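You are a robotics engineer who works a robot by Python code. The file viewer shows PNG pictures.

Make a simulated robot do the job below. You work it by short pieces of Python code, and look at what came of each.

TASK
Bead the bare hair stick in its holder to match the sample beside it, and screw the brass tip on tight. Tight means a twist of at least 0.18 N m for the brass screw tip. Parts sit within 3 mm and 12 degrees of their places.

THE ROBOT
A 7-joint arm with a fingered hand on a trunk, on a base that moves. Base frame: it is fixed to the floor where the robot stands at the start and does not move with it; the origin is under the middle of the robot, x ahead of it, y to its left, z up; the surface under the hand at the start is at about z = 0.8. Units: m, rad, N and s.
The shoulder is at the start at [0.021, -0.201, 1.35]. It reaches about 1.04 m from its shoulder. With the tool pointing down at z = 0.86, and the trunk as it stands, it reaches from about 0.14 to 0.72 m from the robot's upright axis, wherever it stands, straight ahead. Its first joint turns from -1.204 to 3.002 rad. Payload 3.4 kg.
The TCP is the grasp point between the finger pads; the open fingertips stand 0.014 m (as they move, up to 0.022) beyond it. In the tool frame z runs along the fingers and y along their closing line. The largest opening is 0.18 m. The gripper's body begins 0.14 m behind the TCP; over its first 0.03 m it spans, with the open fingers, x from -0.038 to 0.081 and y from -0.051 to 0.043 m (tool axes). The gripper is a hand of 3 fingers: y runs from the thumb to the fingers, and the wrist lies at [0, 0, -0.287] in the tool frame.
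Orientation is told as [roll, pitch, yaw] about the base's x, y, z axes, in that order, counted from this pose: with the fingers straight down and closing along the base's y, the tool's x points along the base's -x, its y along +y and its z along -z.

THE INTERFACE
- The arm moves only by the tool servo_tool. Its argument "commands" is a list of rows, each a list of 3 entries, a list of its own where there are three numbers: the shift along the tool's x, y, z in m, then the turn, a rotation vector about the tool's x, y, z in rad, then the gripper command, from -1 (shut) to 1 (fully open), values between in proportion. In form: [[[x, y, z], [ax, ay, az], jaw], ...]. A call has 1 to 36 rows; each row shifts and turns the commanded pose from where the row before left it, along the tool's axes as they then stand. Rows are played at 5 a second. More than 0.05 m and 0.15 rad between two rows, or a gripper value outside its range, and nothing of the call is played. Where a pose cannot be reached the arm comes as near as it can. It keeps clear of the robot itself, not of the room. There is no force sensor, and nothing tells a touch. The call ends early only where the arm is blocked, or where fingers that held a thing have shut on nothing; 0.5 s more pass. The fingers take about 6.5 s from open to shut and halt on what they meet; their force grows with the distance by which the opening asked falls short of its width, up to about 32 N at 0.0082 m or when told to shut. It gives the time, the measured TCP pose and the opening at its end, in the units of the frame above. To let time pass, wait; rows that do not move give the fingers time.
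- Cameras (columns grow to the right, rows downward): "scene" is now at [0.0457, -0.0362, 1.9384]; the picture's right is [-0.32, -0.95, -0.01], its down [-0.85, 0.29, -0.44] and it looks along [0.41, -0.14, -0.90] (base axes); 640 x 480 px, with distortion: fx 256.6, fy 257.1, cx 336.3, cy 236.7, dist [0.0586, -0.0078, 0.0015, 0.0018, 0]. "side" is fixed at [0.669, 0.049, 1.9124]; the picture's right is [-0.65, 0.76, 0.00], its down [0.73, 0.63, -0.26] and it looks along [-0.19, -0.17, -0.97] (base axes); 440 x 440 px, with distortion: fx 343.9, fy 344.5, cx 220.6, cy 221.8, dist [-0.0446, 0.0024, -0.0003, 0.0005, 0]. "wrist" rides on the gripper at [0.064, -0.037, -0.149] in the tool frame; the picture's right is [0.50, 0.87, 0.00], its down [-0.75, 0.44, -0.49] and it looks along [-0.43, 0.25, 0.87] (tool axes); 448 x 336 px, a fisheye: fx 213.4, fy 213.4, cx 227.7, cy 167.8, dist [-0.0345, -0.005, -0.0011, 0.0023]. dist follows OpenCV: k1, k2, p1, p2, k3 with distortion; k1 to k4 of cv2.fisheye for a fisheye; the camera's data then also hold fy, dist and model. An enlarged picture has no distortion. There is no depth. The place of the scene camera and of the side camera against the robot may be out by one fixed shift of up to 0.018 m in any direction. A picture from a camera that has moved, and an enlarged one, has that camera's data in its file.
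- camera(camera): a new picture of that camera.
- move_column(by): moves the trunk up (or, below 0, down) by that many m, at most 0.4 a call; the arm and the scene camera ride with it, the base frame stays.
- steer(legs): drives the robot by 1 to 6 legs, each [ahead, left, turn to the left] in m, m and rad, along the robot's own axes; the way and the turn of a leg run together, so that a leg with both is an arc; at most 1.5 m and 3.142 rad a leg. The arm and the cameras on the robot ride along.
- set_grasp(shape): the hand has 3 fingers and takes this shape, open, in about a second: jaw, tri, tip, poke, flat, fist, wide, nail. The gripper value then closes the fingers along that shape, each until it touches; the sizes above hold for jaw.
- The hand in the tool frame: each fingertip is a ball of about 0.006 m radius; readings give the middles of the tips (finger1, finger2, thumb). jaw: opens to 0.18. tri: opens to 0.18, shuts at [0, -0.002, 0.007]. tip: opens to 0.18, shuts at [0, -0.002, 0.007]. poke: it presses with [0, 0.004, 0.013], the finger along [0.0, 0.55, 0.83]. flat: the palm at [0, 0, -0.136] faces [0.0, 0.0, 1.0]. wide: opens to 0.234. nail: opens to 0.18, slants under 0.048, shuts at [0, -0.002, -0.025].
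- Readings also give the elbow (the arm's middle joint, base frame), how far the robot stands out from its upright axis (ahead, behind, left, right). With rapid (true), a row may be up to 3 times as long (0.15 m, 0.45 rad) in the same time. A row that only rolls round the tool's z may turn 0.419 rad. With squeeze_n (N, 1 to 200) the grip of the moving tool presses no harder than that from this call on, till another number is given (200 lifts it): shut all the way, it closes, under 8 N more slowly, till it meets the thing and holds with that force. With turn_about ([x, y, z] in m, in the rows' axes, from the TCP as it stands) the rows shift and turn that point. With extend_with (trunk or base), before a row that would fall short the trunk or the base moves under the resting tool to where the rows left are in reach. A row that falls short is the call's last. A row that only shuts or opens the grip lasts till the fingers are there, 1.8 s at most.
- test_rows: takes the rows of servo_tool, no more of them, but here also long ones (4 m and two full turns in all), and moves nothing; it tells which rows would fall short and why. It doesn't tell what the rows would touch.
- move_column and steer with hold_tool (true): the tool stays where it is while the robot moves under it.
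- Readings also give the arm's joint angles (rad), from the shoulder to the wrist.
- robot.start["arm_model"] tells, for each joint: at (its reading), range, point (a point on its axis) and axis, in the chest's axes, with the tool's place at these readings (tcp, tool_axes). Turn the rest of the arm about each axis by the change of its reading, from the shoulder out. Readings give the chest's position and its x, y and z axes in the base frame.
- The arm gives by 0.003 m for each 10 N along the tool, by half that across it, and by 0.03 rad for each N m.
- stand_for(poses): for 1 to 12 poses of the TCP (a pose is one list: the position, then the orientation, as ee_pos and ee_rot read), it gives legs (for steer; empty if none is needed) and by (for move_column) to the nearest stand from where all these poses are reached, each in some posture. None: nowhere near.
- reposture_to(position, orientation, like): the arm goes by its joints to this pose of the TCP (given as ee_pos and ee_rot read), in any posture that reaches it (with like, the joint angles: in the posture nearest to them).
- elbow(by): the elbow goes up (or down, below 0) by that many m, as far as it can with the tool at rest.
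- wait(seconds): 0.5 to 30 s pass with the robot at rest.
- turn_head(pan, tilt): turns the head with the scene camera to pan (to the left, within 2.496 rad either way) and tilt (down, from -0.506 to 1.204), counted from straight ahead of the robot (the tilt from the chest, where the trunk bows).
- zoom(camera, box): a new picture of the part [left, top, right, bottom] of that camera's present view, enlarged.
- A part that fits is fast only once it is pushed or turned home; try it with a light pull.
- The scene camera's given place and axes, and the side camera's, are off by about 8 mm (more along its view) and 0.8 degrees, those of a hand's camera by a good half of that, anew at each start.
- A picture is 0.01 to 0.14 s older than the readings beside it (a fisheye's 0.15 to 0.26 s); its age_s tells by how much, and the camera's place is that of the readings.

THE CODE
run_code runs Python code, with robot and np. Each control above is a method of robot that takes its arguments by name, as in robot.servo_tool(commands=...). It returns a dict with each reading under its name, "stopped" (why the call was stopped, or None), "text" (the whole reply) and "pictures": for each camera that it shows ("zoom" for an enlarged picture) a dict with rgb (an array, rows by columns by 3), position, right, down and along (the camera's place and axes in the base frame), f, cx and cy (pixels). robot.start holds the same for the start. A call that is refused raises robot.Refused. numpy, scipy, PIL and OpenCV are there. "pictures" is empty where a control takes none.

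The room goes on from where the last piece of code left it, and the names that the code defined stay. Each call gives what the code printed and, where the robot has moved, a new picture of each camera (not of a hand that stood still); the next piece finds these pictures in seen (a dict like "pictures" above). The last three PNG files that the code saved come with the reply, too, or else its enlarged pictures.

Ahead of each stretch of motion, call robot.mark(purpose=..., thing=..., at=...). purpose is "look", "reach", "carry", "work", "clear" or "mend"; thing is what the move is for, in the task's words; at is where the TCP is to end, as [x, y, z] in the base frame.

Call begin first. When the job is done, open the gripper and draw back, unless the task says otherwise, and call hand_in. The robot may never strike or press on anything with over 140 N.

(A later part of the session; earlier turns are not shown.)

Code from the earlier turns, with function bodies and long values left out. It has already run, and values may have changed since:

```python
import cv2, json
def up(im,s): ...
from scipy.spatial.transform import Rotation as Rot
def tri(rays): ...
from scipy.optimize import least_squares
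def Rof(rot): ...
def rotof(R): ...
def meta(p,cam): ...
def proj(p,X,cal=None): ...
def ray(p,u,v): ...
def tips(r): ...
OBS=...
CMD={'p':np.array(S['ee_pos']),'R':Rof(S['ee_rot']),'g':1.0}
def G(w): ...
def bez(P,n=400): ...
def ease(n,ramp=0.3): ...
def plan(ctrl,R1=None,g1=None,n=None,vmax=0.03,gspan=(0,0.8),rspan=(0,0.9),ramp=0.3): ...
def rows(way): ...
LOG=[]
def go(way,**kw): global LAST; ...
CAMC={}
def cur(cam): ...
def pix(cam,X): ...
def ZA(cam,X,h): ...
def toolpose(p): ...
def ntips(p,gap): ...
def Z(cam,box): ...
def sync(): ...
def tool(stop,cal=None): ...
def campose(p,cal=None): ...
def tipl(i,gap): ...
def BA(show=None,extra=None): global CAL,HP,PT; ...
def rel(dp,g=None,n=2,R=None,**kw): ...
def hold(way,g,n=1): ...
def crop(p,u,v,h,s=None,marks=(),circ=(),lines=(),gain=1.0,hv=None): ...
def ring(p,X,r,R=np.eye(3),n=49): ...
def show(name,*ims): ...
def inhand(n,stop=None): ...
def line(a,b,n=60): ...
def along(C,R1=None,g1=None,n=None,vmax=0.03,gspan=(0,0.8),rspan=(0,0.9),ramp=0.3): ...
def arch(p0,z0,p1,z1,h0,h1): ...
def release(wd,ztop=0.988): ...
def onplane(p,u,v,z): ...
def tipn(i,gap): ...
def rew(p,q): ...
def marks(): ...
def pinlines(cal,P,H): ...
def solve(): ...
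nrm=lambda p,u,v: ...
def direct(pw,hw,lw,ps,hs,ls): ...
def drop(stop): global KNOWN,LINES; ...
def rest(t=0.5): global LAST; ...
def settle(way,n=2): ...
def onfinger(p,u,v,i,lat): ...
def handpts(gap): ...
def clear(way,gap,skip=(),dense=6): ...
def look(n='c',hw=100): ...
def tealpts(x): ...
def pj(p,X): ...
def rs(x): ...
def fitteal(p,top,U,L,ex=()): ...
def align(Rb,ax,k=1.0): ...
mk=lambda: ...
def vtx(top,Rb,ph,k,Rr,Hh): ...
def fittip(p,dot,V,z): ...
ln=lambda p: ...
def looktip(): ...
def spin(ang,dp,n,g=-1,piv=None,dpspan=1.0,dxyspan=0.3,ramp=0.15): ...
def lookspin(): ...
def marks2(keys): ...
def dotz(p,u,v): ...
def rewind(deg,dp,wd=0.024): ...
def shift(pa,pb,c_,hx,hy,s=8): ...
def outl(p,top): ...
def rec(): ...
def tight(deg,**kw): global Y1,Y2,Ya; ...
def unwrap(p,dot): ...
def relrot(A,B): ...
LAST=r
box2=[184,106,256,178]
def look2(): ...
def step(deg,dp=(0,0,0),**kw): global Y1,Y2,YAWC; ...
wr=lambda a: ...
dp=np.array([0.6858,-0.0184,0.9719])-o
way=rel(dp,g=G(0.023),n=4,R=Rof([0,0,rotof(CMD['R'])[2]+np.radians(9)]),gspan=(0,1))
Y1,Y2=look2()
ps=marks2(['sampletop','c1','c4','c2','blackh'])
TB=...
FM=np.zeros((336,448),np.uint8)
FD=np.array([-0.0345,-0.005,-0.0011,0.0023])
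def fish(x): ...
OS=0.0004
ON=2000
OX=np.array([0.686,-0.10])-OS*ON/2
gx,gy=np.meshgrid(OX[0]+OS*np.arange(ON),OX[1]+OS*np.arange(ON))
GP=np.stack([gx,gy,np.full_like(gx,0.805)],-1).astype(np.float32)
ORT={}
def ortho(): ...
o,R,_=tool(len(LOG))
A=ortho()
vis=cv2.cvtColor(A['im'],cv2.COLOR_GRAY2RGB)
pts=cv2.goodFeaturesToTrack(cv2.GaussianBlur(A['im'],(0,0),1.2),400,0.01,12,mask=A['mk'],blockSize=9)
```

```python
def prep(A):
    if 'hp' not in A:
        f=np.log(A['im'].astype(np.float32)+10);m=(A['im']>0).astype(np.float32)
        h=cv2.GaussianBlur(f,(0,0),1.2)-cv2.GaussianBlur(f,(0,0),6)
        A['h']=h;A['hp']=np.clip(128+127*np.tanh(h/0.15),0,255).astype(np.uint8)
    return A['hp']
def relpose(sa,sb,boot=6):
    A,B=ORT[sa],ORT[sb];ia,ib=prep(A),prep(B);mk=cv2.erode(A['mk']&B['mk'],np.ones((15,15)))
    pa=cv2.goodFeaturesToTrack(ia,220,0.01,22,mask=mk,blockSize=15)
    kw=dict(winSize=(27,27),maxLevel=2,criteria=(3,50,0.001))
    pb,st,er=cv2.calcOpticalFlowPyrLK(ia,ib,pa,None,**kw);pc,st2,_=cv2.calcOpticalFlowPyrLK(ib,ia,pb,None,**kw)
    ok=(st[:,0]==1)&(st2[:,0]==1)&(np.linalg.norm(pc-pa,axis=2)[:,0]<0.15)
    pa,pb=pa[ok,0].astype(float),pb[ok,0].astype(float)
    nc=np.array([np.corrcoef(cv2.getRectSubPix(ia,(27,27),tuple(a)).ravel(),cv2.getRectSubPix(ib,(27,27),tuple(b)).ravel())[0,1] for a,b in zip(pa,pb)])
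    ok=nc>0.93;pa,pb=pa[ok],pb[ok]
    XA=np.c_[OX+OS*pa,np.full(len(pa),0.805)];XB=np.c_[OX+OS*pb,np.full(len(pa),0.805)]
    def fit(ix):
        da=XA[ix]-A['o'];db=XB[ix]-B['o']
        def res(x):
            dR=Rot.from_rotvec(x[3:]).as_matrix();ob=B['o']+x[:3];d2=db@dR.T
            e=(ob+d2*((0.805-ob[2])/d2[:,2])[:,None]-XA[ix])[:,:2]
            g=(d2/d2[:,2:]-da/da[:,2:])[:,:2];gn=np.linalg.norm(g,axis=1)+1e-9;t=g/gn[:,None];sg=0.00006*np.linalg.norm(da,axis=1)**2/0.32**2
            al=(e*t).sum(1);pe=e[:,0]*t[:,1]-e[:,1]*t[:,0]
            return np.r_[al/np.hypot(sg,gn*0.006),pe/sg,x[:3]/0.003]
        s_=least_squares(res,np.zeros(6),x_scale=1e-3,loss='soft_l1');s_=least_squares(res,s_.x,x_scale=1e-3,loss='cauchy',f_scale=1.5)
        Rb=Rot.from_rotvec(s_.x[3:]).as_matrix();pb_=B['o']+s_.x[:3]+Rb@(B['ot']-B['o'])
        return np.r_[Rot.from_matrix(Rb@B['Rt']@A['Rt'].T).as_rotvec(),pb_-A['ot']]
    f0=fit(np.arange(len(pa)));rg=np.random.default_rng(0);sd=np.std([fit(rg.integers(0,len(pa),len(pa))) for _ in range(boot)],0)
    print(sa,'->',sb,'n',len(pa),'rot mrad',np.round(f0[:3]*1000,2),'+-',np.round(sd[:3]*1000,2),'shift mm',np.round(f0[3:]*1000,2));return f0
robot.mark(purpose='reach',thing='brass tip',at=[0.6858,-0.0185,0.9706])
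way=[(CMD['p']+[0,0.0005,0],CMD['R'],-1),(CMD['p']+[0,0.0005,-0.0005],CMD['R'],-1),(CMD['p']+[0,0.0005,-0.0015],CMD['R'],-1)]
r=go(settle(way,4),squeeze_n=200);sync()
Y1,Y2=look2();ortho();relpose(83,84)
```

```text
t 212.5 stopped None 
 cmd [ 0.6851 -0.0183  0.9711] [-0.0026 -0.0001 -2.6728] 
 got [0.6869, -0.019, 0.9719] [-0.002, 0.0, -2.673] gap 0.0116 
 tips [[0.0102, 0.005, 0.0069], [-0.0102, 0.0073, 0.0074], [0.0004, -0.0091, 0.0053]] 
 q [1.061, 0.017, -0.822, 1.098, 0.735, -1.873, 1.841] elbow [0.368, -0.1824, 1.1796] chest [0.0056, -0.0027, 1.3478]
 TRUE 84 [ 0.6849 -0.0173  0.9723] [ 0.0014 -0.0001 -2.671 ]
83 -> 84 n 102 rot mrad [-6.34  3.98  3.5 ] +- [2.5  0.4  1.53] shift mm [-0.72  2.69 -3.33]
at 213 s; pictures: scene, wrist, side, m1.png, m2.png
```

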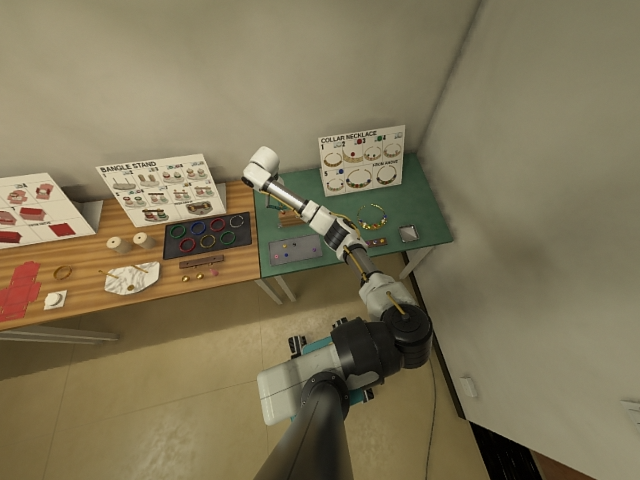

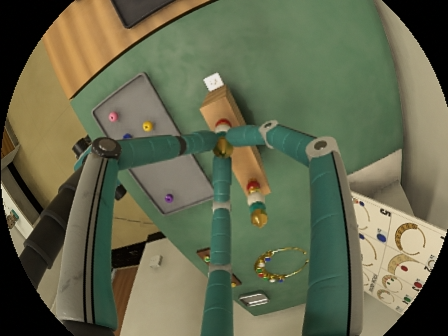

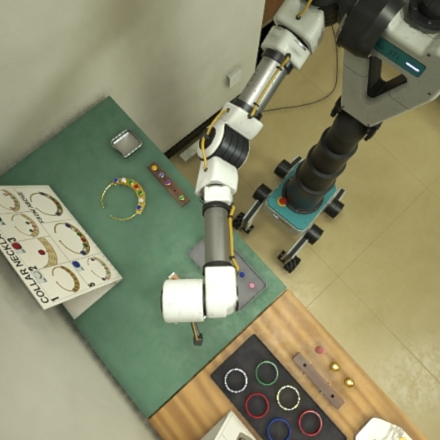

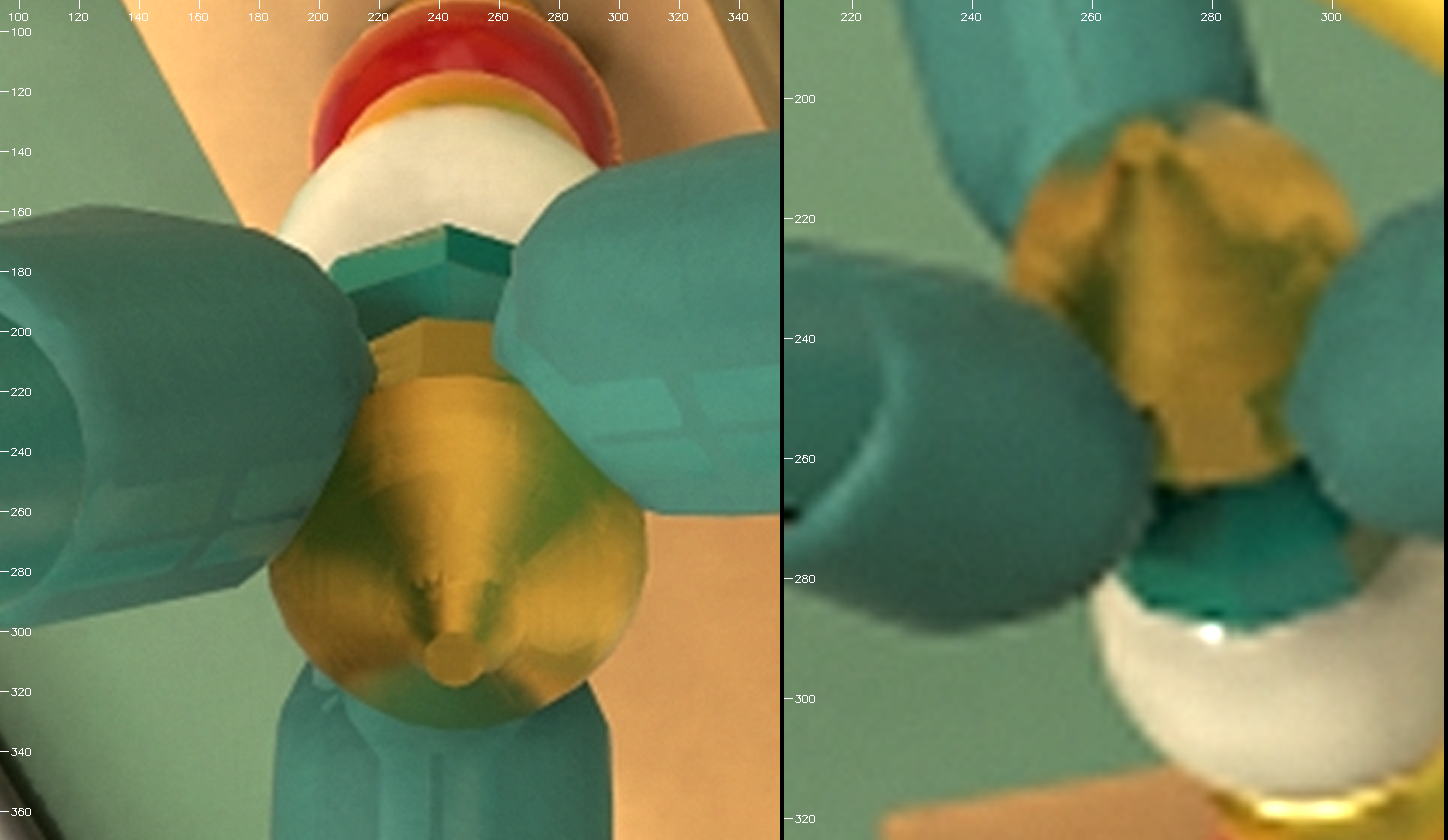

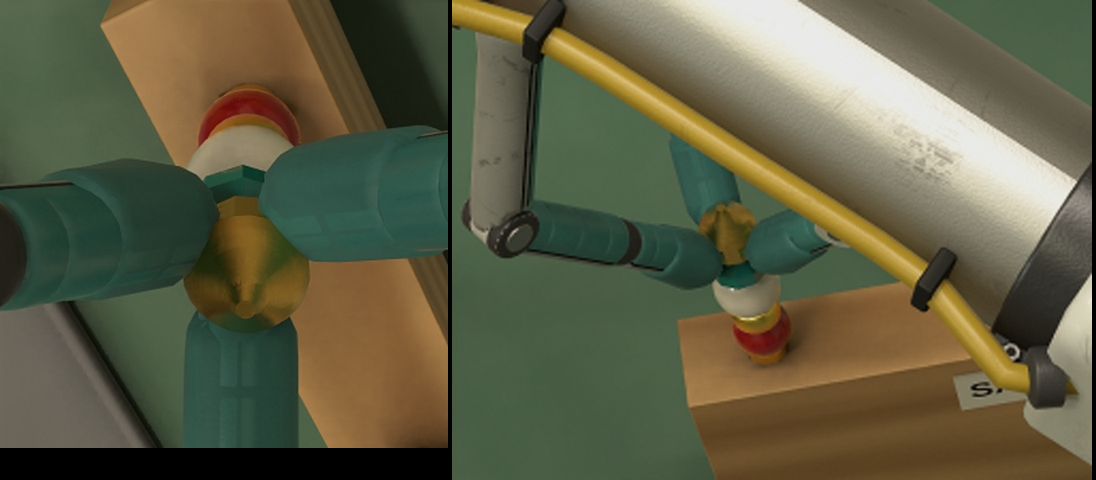

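```python
def tracks(sa,sb):
    A,B=ORT[sa],ORT[sb];ia,ib=prep(A),prep(B);mk=cv2.erode(A['mk']&B['mk'],np.ones((15,15)))
    pa=cv2.goodFeaturesToTrack(ia,300,0.005,18,mask=mk,blockSize=15)
    kw=dict(winSize=(27,27),maxLevel=2,criteria=(3,50,0.001))
    pb,st,er=cv2.calcOpticalFlowPyrLK(ia,ib,pa,None,**kw);pc,st2,_=cv2.calcOpticalFlowPyrLK(ib,ia,pb,None,**kw)
    ok=(st[:,0]==1)&(st2[:,0]==1)&(np.linalg.norm(pc-pa,axis=2)[:,0]<0.15)
    pa,pb=pa[ok,0].astype(float),pb[ok,0].astype(float)
    nc=np.array([np.corrcoef(cv2.getRectSubPix(ia,(27,27),tuple(a)).ravel(),cv2.getRectSubPix(ib,(27,27),tuple(b)).ravel())[0,1] for a,b in zip(pa,pb)])
    ok=nc>0.9;return pa[ok],pb[ok]
def flowvis(sa,pa,d,k=10,name='m1'):
    vis=cv2.cvtColor(prep(ORT[sa]),cv2.COLOR_GRAY2RGB)
    for a,e_ in zip(pa,d): cv2.circle(vis,tuple(int(x) for x in a),5,(255,0,0),-1);cv2.line(vis,tuple(int(x) for x in a),tuple(int(x) for x in a+k*e_),(255,255,0),3)
    show(name,cv2.resize(vis,(1000,1000),interpolation=cv2.INTER_AREA))
pa,pb=tracks(83,84);flowvis(83,pa,pb-pa)
for b in TB[:4]:
    p=Z('wrist',b);print(p['position'],p['right'],p['along'],p['f'],p['cx'],p['cy'],p.get('age_s'))
p=cur('wrist');print(p['position'],p['right'],p['along'])
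Y1b=Z('wrist',box2);show('m2',Y1['rgb'],Y1b['rgb'])
```

```text
[0.7251 0.0449 1.1212] [ 0.8384 -0.5452  0.0012] [-0.2678 -0.4135 -0.8702] 248.7 533.2 533.2 0.234
[0.7251 0.0449 1.1212] [ 0.8384 -0.5452  0.0012] [-0.2678 -0.4135 -0.8702] 562.0 331.6 634.4 0.234
[0.7251 0.0449 1.1212] [ 0.8384 -0.5452  0.0012] [-0.2678 -0.4135 -0.8702] 500.7 613.0 430.6 0.234
[0.7251 0.0449 1.1212] [ 0.8384 -0.5452  0.0012] [-0.2678 -0.4135 -0.8702] 796.7 258.9 514.4 0.234
[0.7251 0.0449 1.1212] [ 0.8384 -0.5452  0.0012] [-0.2678 -0.4135 -0.8702]
at 213 s; pictures: m1.png, m2.png
```

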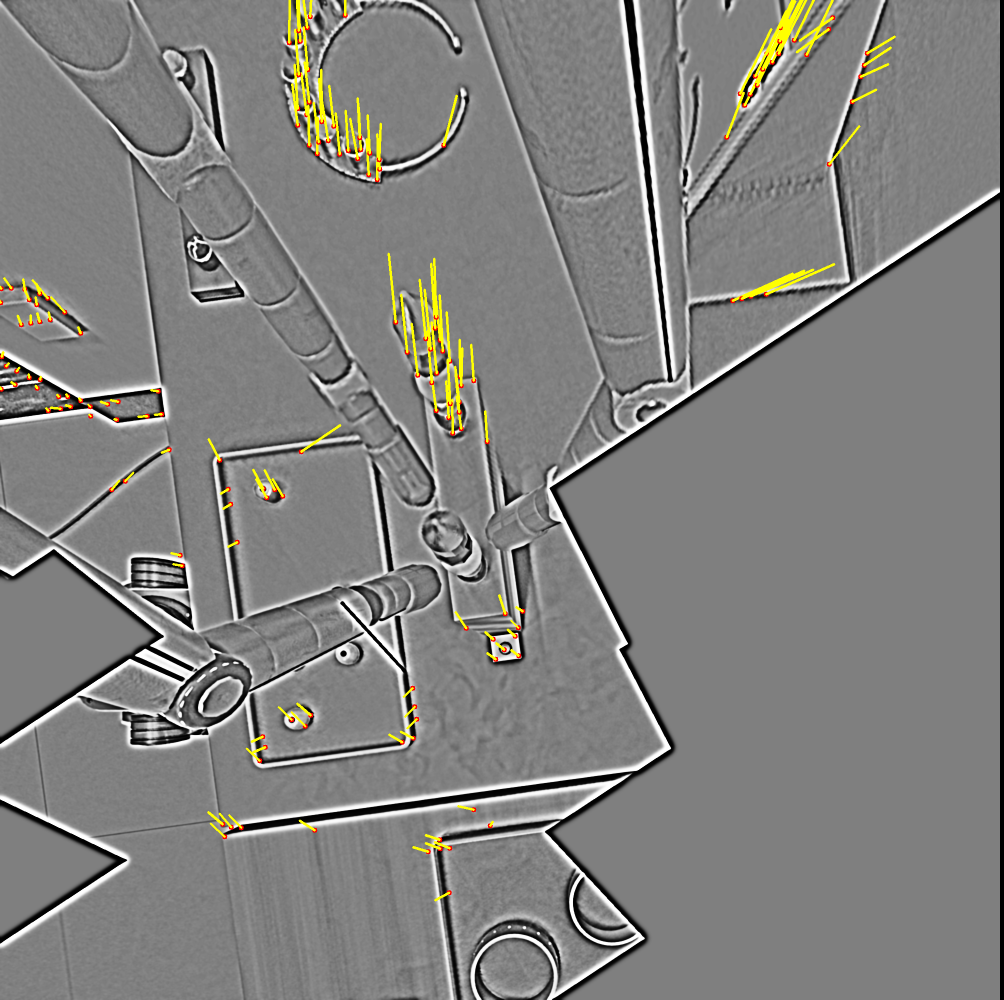

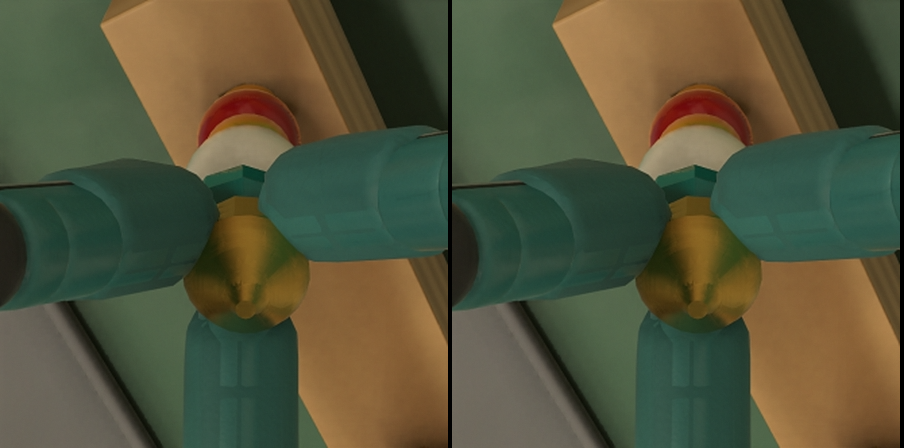

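```python
def topx(A,X):
    X=np.array(X);P=A['o']+(X-A['o'])*((0.805-A['o'][2])/(X[2]-A['o'][2]));return (P[:2]-OX)/OS
def relpose(sa,sb,boot=12,vis=False):
    A,B=ORT[sa],ORT[sb];pa,pb=tracks(sa,sb)
    hm=np.zeros((ON,ON),np.uint8)
    for C in (A,B):
        P=[PT[k] for k in('c1','c2','c3','c4')];P+=[np.r_[q[:2],0.81] for q in P]+[PT['sampletop']+d for d in([.01,0,0],[-.01,0,0],[0,-.01,0])]
        cv2.fillPoly(hm,[cv2.convexHull(np.array([topx(C,q) for q in P],np.int32))],1)
    hm=cv2.dilate(hm,np.ones((25,25)))
    lam=np.full(len(pa),np.nan);sl=np.zeros(len(pa))
    for i,(u,v) in enumerate(pa):
        edge=2*(135+(v/2-170)*85/650)
        if u>edge+(20 if v<1620 else -10) and u<1300 and not hm[int(v),int(u)]: lam[i]=1;sl[i]=0.02
        elif u<edge-25 and v<1060: lam[i]=0.31;sl[i]=0.06
    ok=np.isfinite(lam);pa,pb,lam,sl=pa[ok],pb[ok],lam[ok],sl[ok]
    ia=prep(A).astype(np.float32);Ix,Iy=cv2.Sobel(ia,-1,1,0)/8,cv2.Sobel(ia,-1,0,1)/8;Cs=[]
    for a in pa:
        g=np.stack([cv2.getRectSubPix(I,(27,27),tuple(a)).ravel() for I in(Ix,Iy)]);S=g@g.T;ev,V=np.linalg.eigh(S)
        Cs.append(V@np.diag(0.12**2*(ev[1]/ev)**2+30**2/ev)@V.T)
    Cs=np.array(Cs);da=np.c_[OX+OS*pa,np.full(len(pa),0.805)]-A['o'];db=np.c_[OX+OS*pb,np.full(len(pa),0.805)]-B['o']
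    Cs*=(np.linalg.norm(da,axis=1)/0.32)[:,None,None]**2
    def err(x,l):
        d=(A['o']+da/l[:,None]-B['o']-x[:3])@Rot.from_rotvec(x[3:]).as_matrix()
        return (d[:,:2]/d[:,2:]-db[:,:2]/db[:,2:])*db[:,2:]/OS
    def fit(ix,x):
        for loss in('soft_l1','cauchy'):
            g=(err(x,lam+sl)-err(x,lam));Wt=np.linalg.inv(np.linalg.cholesky(Cs+g[:,:,None]*g[:,None,:]))
            x=least_squares(lambda x:np.r_[np.einsum('nij,nj->ni',Wt,err(x,lam))[ix].ravel(),x[:3]/0.003],x,x_scale=1e-3,loss=loss,f_scale=1.5).x
        return x
    def out(x):
        Rb=Rot.from_rotvec(x[3:]).as_matrix();return np.r_[Rot.from_matrix(Rb@B['Rt']@A['Rt'].T).as_rotvec(),B['o']+x[:3]+Rb@(B['ot']-B['o'])-A['ot']]
    x=fit(np.arange(len(pa)),np.zeros(6));f0=out(x);rg=np.random.default_rng(0);sd=np.std([out(fit(rg.integers(0,len(pa),len(pa)),x)) for _ in range(boot)],0)
    if vis: flowvis(sa,pa,err(x,lam),50,'m0')
    print(sa,'->',sb,'n',len(pa),'rot mrad',np.round(f0[:3]*1000,2),'+-',np.round(sd[:3]*1000,2),'shift mm',np.round(f0[3:]*1000,2));return f0
relpose(83,84,vis=True)
```

```text
83 -> 84 n 101 rot mrad [-0.99  0.64  0.47] +- [0.08 0.08 0.04] shift mm [-0.25  1.77 -0.92]
at 213 s; pictures: m0.png
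```

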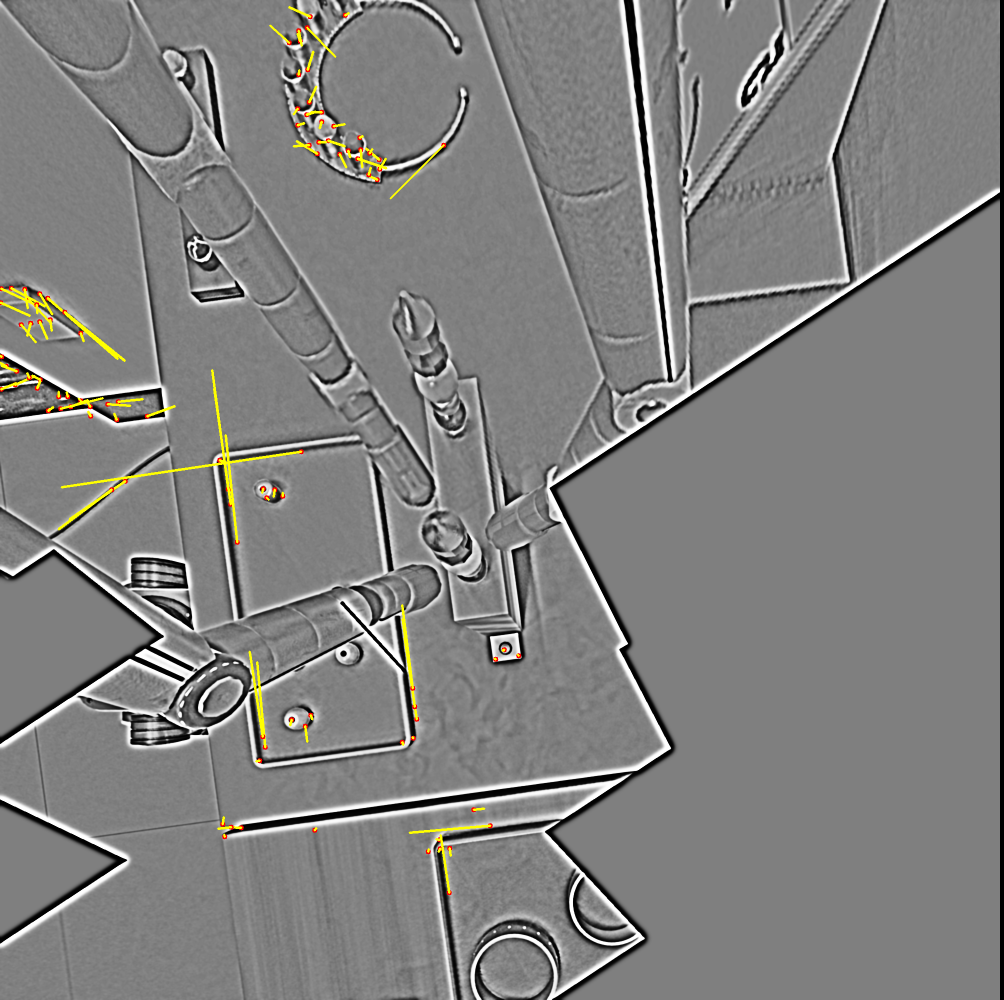

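```python
robot.mark(purpose='work',thing='brass tip',at=[0.686,-0.0184,0.9697])
CUM=0.0;WU=[0.47];YAWC=rotof(CMD['R'])[2]
def step2(deg,dp=(0,0,0),**kw):
    global CUM
    step(deg,dp,**kw);ortho();s_=len(LOG);CUM+=deg
    f=relpose(s_-1,s_);WU.append(WU[-1]+(f[2]+np.radians(deg))*1000)
    f=relpose(83,s_);print('cum deg',CUM,'windup chain',np.round(WU,2),'direct',(f[2]+np.radians(CUM))*1000)
step2(9,[0.0004,-0.0012,-0.0015])
```

```text
t 213.7 stopped None 
 cmd [ 0.6853 -0.0185  0.9708] [ 0.0014  0.0002 -2.8281] 
 got [0.6875, -0.0189, 0.9714] [0.001, -0.002, -2.83] gap 0.0123 
 tips [[0.0102, 0.0028, 0.0069], [-0.0085, 0.0094, 0.0076], [0.0004, -0.0091, 0.0053]] 
 q [1.052, 0.002, -0.792, 1.084, 0.702, -1.88, 1.976] elbow [0.3639, -0.1794, 1.1777] chest [0.0056, -0.0013, 1.348]
 TRUE 85 [ 0.6866 -0.0196  0.9699] [ 0.0025 -0.0029 -2.8263]
windup 0.001828585452989362 -0.0019146915471370818 finger az [ 10.5347 137.716  -91.6958] rad [0.0097 0.0124 0.0101] c [0.0007 0.001  0.0066]
84 -> 85 n 71 rot mrad [  -0.86    0.66 -153.89] +- [0.15 0.15 0.09] shift mm [ 0.77 -0.95 -0.57]
83 -> 85 n 75 rot mrad [  -2.21    1.74 -153.5 ] +- [0.11 0.25 0.13] shift mm [ 0.48  0.87 -1.55]
cum deg 9.0 windup chain [0.47 3.66] direct 3.5835054782397124
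at 214 s; pictures: scene, wrist, side, m2.png, m1.png, m3.png
```

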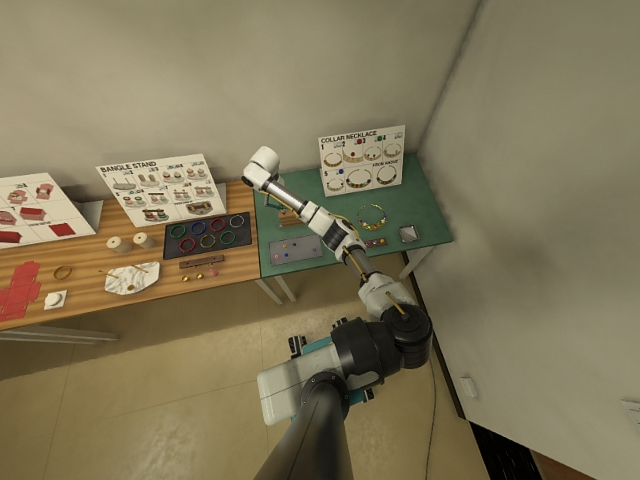

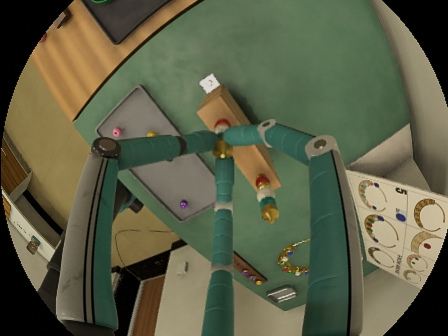

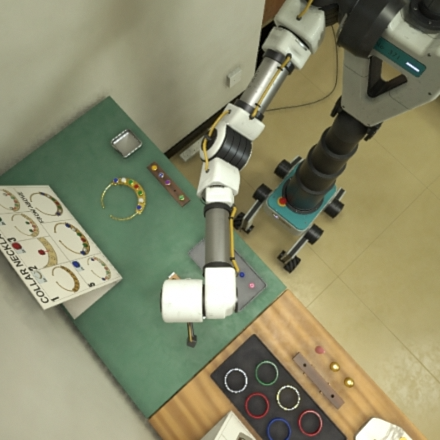

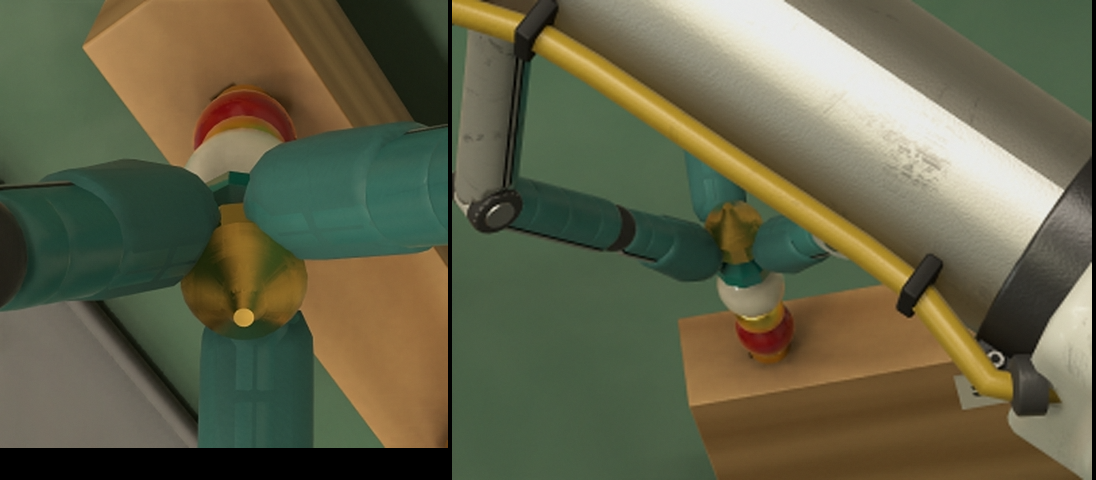

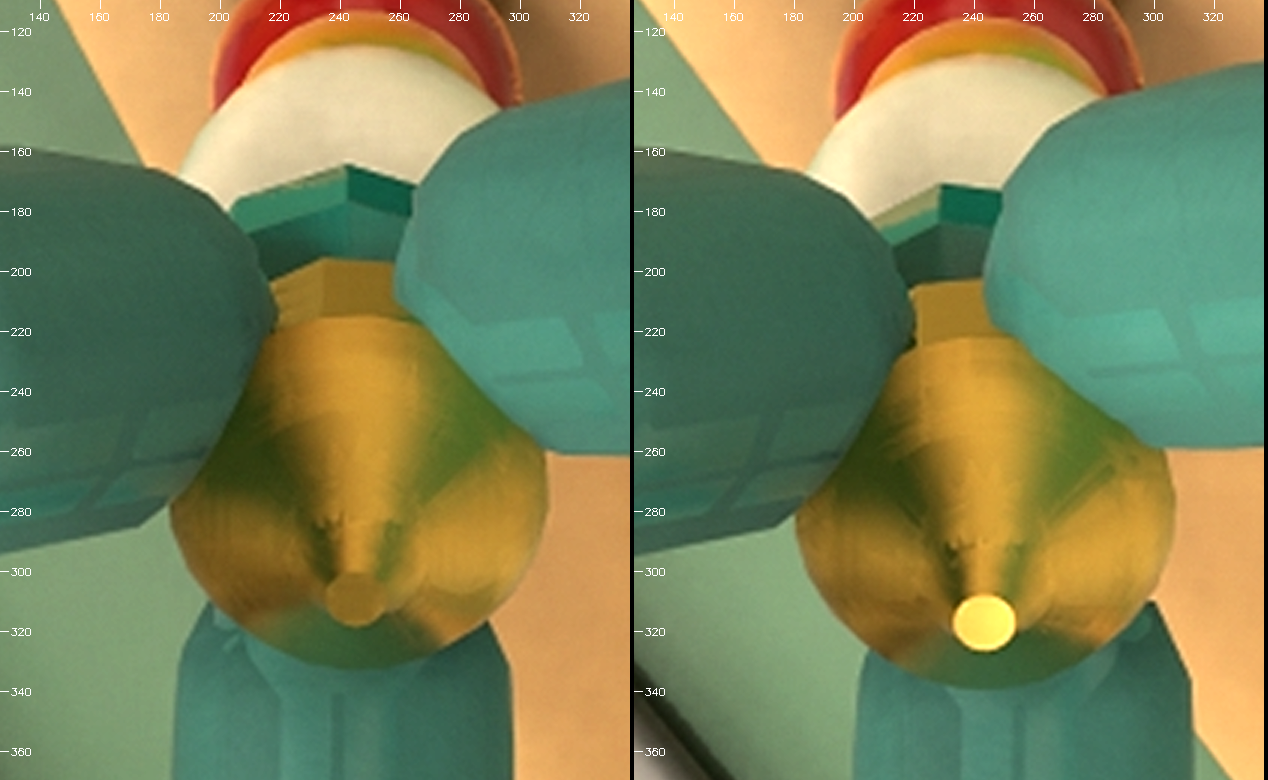

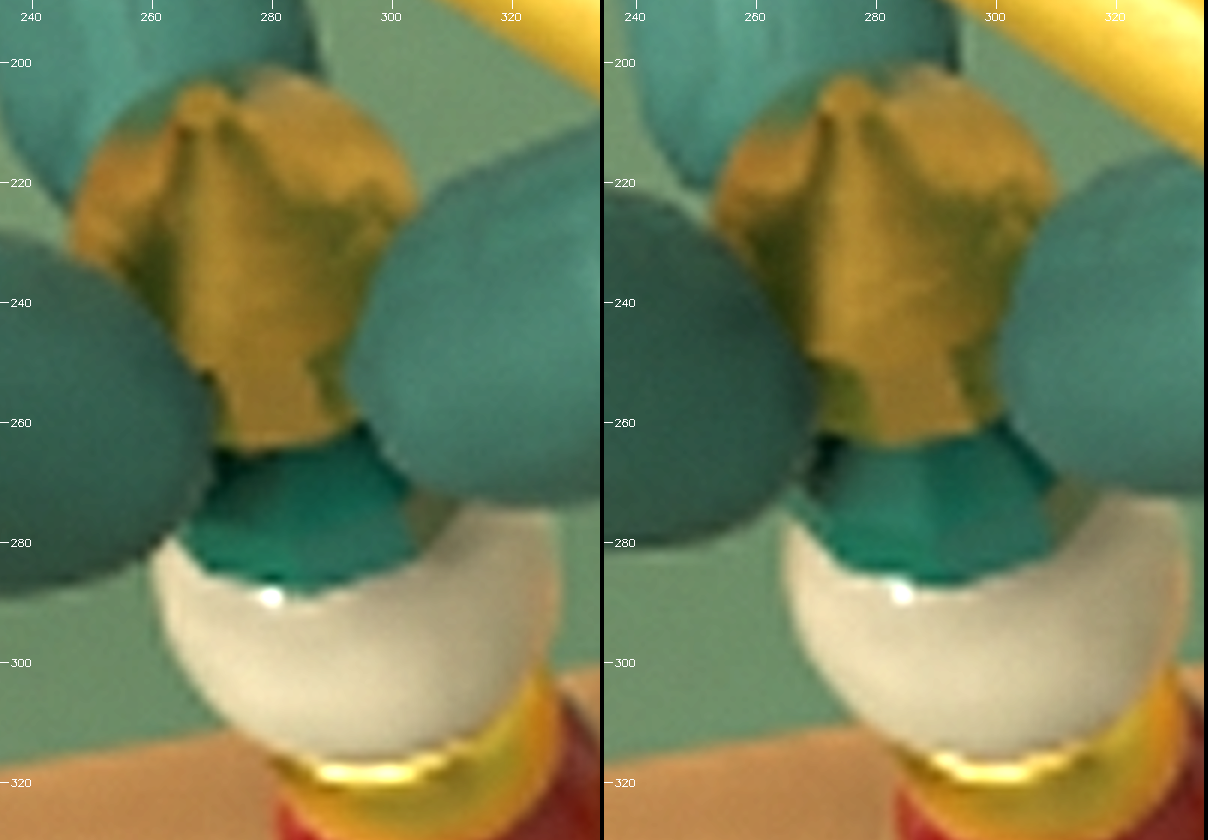

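```python
def orthoF(stop):
    w_=CAMC[('wrist',stop)];w_['stop']=stop;oc,Rc=campose(w_);D=GP-oc.astype(np.float32)
    u,v=fish(D@Rc.astype(np.float32));u=u.astype(np.float32);v=v.astype(np.float32)
    fm=cv2.remap(FM,u,v,0,borderValue=255);im=np.clip(cv2.remap(w_['rgb'].astype(np.float32).mean(2),u,v,cv2.INTER_LANCZOS4),0,255).astype(np.uint8)
    mk=cv2.erode(((np.hypot(u-227.7,v-167.8)<215)&(fm==0)).astype(np.uint8),np.ones((31,31)))
    ORT[-stop]=dict(im=im,mk=mk,o=oc,Rc=Rc,Rt=tool(stop)[1],ot=tool(stop)[0])
print(sorted(k[1] for k in CAMC if k[0]=='wrist' and k[1]>60))
for s_ in (70,71,72,73,75,77,78,79,80,81,82,83,84,85): orthoF(s_)
for a,b,c in ((83,84,0),(84,85,-9),(82,83,9),(82,85,0),(77,82,-2),(78,79,0),(79,80,-20),(80,83,-11),(70,71,-15),(71,75,-20),(71,80,-2),(70,79,3),(81,82,0),(72,73,0),(75,77,0)):
    try:
        f=relpose(-a,-b,boot=6);print('     excess mrad',round((f[2]-np.radians(c))*1000,2))
    except Exception as ex: print(a,b,ex)
```

```text
[61, 62, 63, 64, 65, 66, 67, 68, 69, 70, 71, 72, 73, 74, 75, 77, 78, 79, 80, 81, 82, 83, 84, 85]
-83 -> -84 n 48 rot mrad [-1.81 -0.2   0.1 ] +- [0.4  0.25 0.21] shift mm [-0.49  1.89 -0.75]
     excess mrad 0.1
-84 -> -85 n 21 rot mrad [  -0.21    0.16 -155.61] +- [3.84 6.72 0.89] shift mm [ 0.08 -1.03 -1.25]
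     excess mrad 1.47
-82 -> -83 n 13 rot mrad [ -1.27  -1.05 156.29] +- [2.03 2.62 1.13] shift mm [-0.26  0.52 -3.67]
     excess mrad -0.79
-82 -> -85 n 26 rot mrad [2.67 5.81 3.24] +- [0.65 0.35 0.24] shift mm [ 1.19  0.4  -6.17]
     excess mrad 3.24
-77 -> -82 n 13 rot mrad [ -1.81   0.36 -33.89] +- [2.09 2.68 0.22] shift mm [-1.75  0.3   1.89]
     excess mrad 1.02
-78 -> -79 n 42 rot mrad [ 1.24 -2.94 -1.84] +- [1.99 1.43 0.31] shift mm [0.24 0.25 2.18]
     excess mrad -1.84
-79 -> -80 n 19 rot mrad [   4.65   -0.   -347.15] +- [3.34 7.07 1.8 ] shift mm [-0.67 -0.85 -1.18]
     excess mrad 1.91
-80 -> -83 n 22 rot mrad [  -4.02   -0.17 -193.66] +- [3.34 1.38 0.43] shift mm [-0.07  0.05  0.89]
     excess mrad -1.67
-70 -> -71 n 19 rot mrad [   4.08   -1.77 -261.45] +- [1.94 1.92 1.47] shift mm [ 0.03 -0.55  0.09]
     excess mrad 0.35
-71 -> -75 n 20 rot mrad [   0.75   -5.97 -353.16] +- [5.92 2.68 0.77] shift mm [-0.95  0.89  0.59]
     excess mrad -4.1
-71 -> -80 n 18 rot mrad [  7.     4.24 -36.62] +- [1.89 3.04 1.19] shift mm [-0.62  0.7  30.05]
     excess mrad -1.71
-70 -> -79 n 15 rot mrad [ 6.34  5.58 49.52] +- [3.31 3.99 0.69] shift mm [ 0.08  0.86 32.49]
     excess mrad -2.84
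-81 -> -82 n 21 rot mrad [-7.43  9.38 -2.99] +- [1.1  0.75 0.61] shift mm [-8.4  -4.17  5.04]
     excess mrad -2.99
-72 -> -73 n 26 rot mrad [-2.53  0.15  3.53] +- [1.22 0.61 0.58] shift mm [2.65 3.35 1.33]
     excess mrad 3.53
-75 -> -77 n 13 rot mrad [ 1.98  4.33 -0.89] +- [4.73 4.9  1.95] shift mm [ 1.3  -0.18 33.33]
     excess mrad -0.89
at 214 s; pictures: none, as the robot has not moved
```

```python
rest(0.5);sync()
Ya,Yb=Y1,Y2;Y1,Y2=look2();ortho();relpose(85,86)
print(LAST['fingertips'])
show('m1',crop(Ya,232,240,105,hv=130,s=3,gain=1.6),crop(Y1,232,240,105,hv=130,s=3,gain=1.6))
show('m3',crop(Yb,285,260,50,hv=70,s=6,gain=1.5),crop(Y2,285,260,50,hv=70,s=6,gain=1.5))
```

```text
214.2 [0.6876, -0.0189, 0.9713] [0.001, -0.002, -2.828] 0.0123
 TRUE 86 [ 0.6868 -0.0196  0.9699] [ 0.0025 -0.0029 -2.8255]
85 -> 86 n 120 rot mrad [ 0.06 -0.01  0.74] +- [0.05 0.04 0.02] shift mm [ 0.29  0.07 -0.03]
[[0.01, 0.0037, 0.0062], [-0.0096, 0.0077, 0.0063], [0.0004, -0.0091, 0.0053]]
at 215 s; pictures: scene, wrist, side, m2.png, m1.png, m3.png
```

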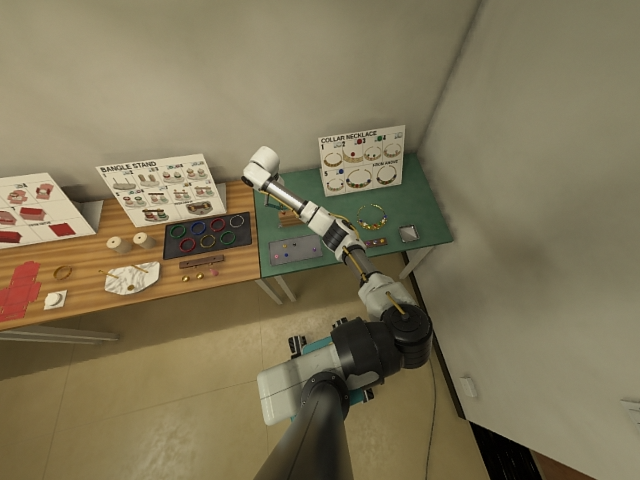

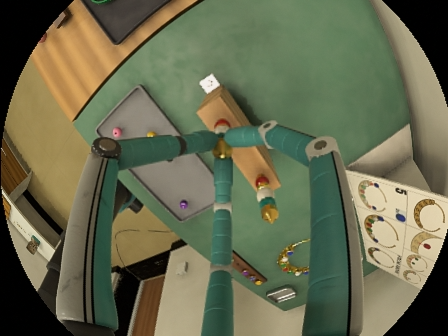

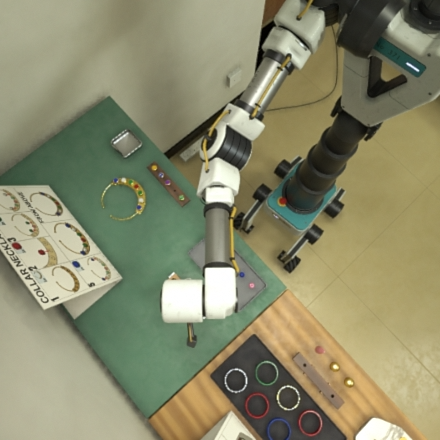

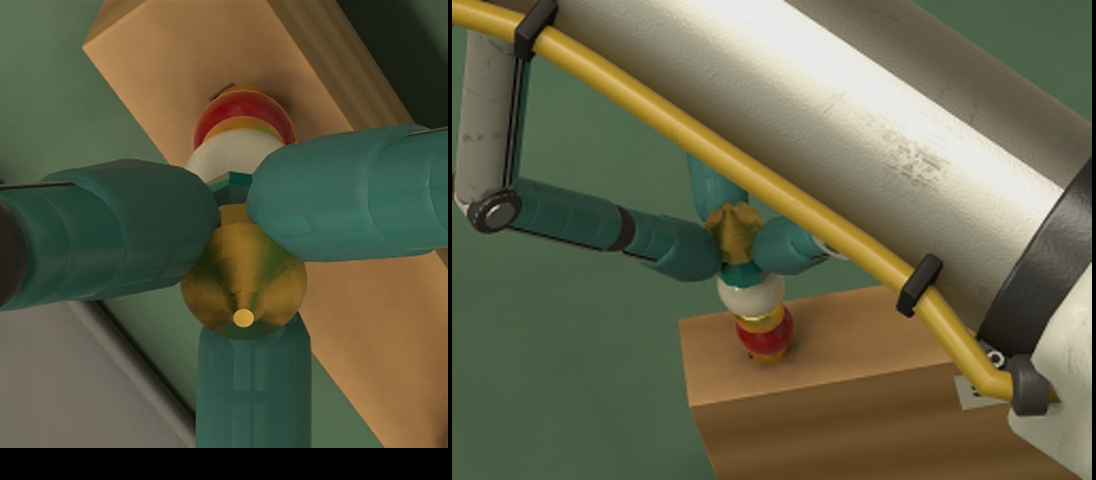

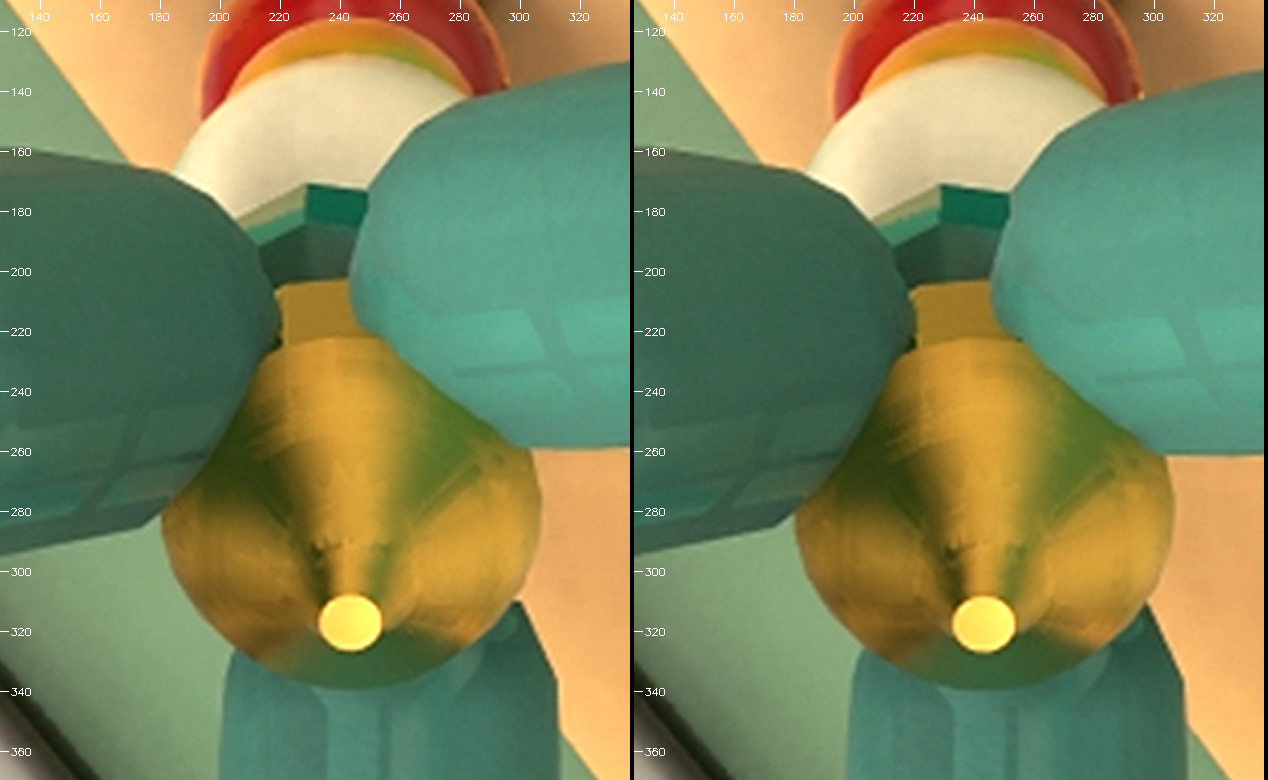

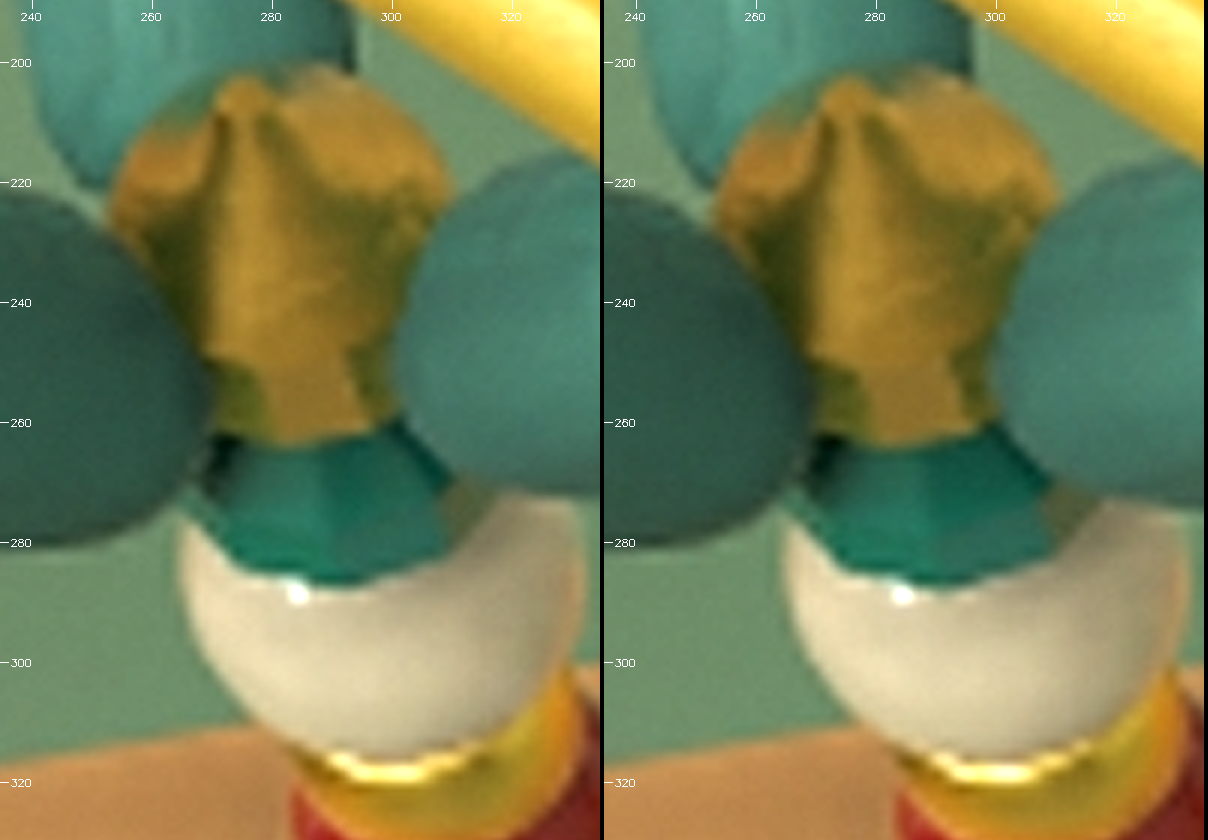

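```python
WU.append(WU[-1]+0.74)
PIV=np.array([-0.0005,0.0015,0.006]);DPC=np.array([0.0004,-0.0007,-0.003])
def step3(deg,dp=(0,0,0),**kw):
    global DPC
    DPC=DPC+spin(np.radians(deg),dp,2)[-1][0]-CMD['p']
    step2(deg,dp,**kw);print('commanded shift',DPC*1000)
step3(5,[-0.0003,0.0006,0])
```

```text
t 216.2 stopped None 
 cmd [ 0.6866 -0.0191  0.9699] [ 0.0027 -0.0027 -2.9128] 
 got [0.6852, -0.015, 0.97] [-0.009, 0.0, -2.912] gap 0.0055 
 tips [[-0.0287, 0.0046, -0.0069], [-0.0056, -0.0121, 0.0004], [0.0001, -0.0056, 0.004]] 
 q [1.04, -0.005, -0.771, 1.091, 0.682, -1.885, 2.056] elbow [0.365, -0.1763, 1.17] chest [0.0056, -0.0004, 1.3503]
 TRUE 87 [ 0.6853 -0.015   0.97  ] [-0.0061  0.0012 -2.9119]
windup 0.0034876433396124895 0.003351771052579444 finger az [152.6021 -53.1301  -6.1214] rad [0.0195 0.0097 0.0116] c [-0.0114 -0.0044 -0.0008]
86 -> 87 n 70 rot mrad [  6.59  -0.16 -86.51] +- [0.07 0.09 0.04] shift mm [-2.07  3.57 -1.18]
83 -> 87 n 25 rot mrad [   4.95    2.93 -239.52] +- [0.81 1.56 0.23] shift mm [-1.3   4.4  -2.83]
cum deg 14.0 windup chain [0.47 3.66 4.4  5.16] direct 4.82671563218412
commanded shift [ 0.2378 -0.1068 -3.0003]
at 216 s; pictures: scene, wrist, side, m2.png, m1.png, m3.png
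```

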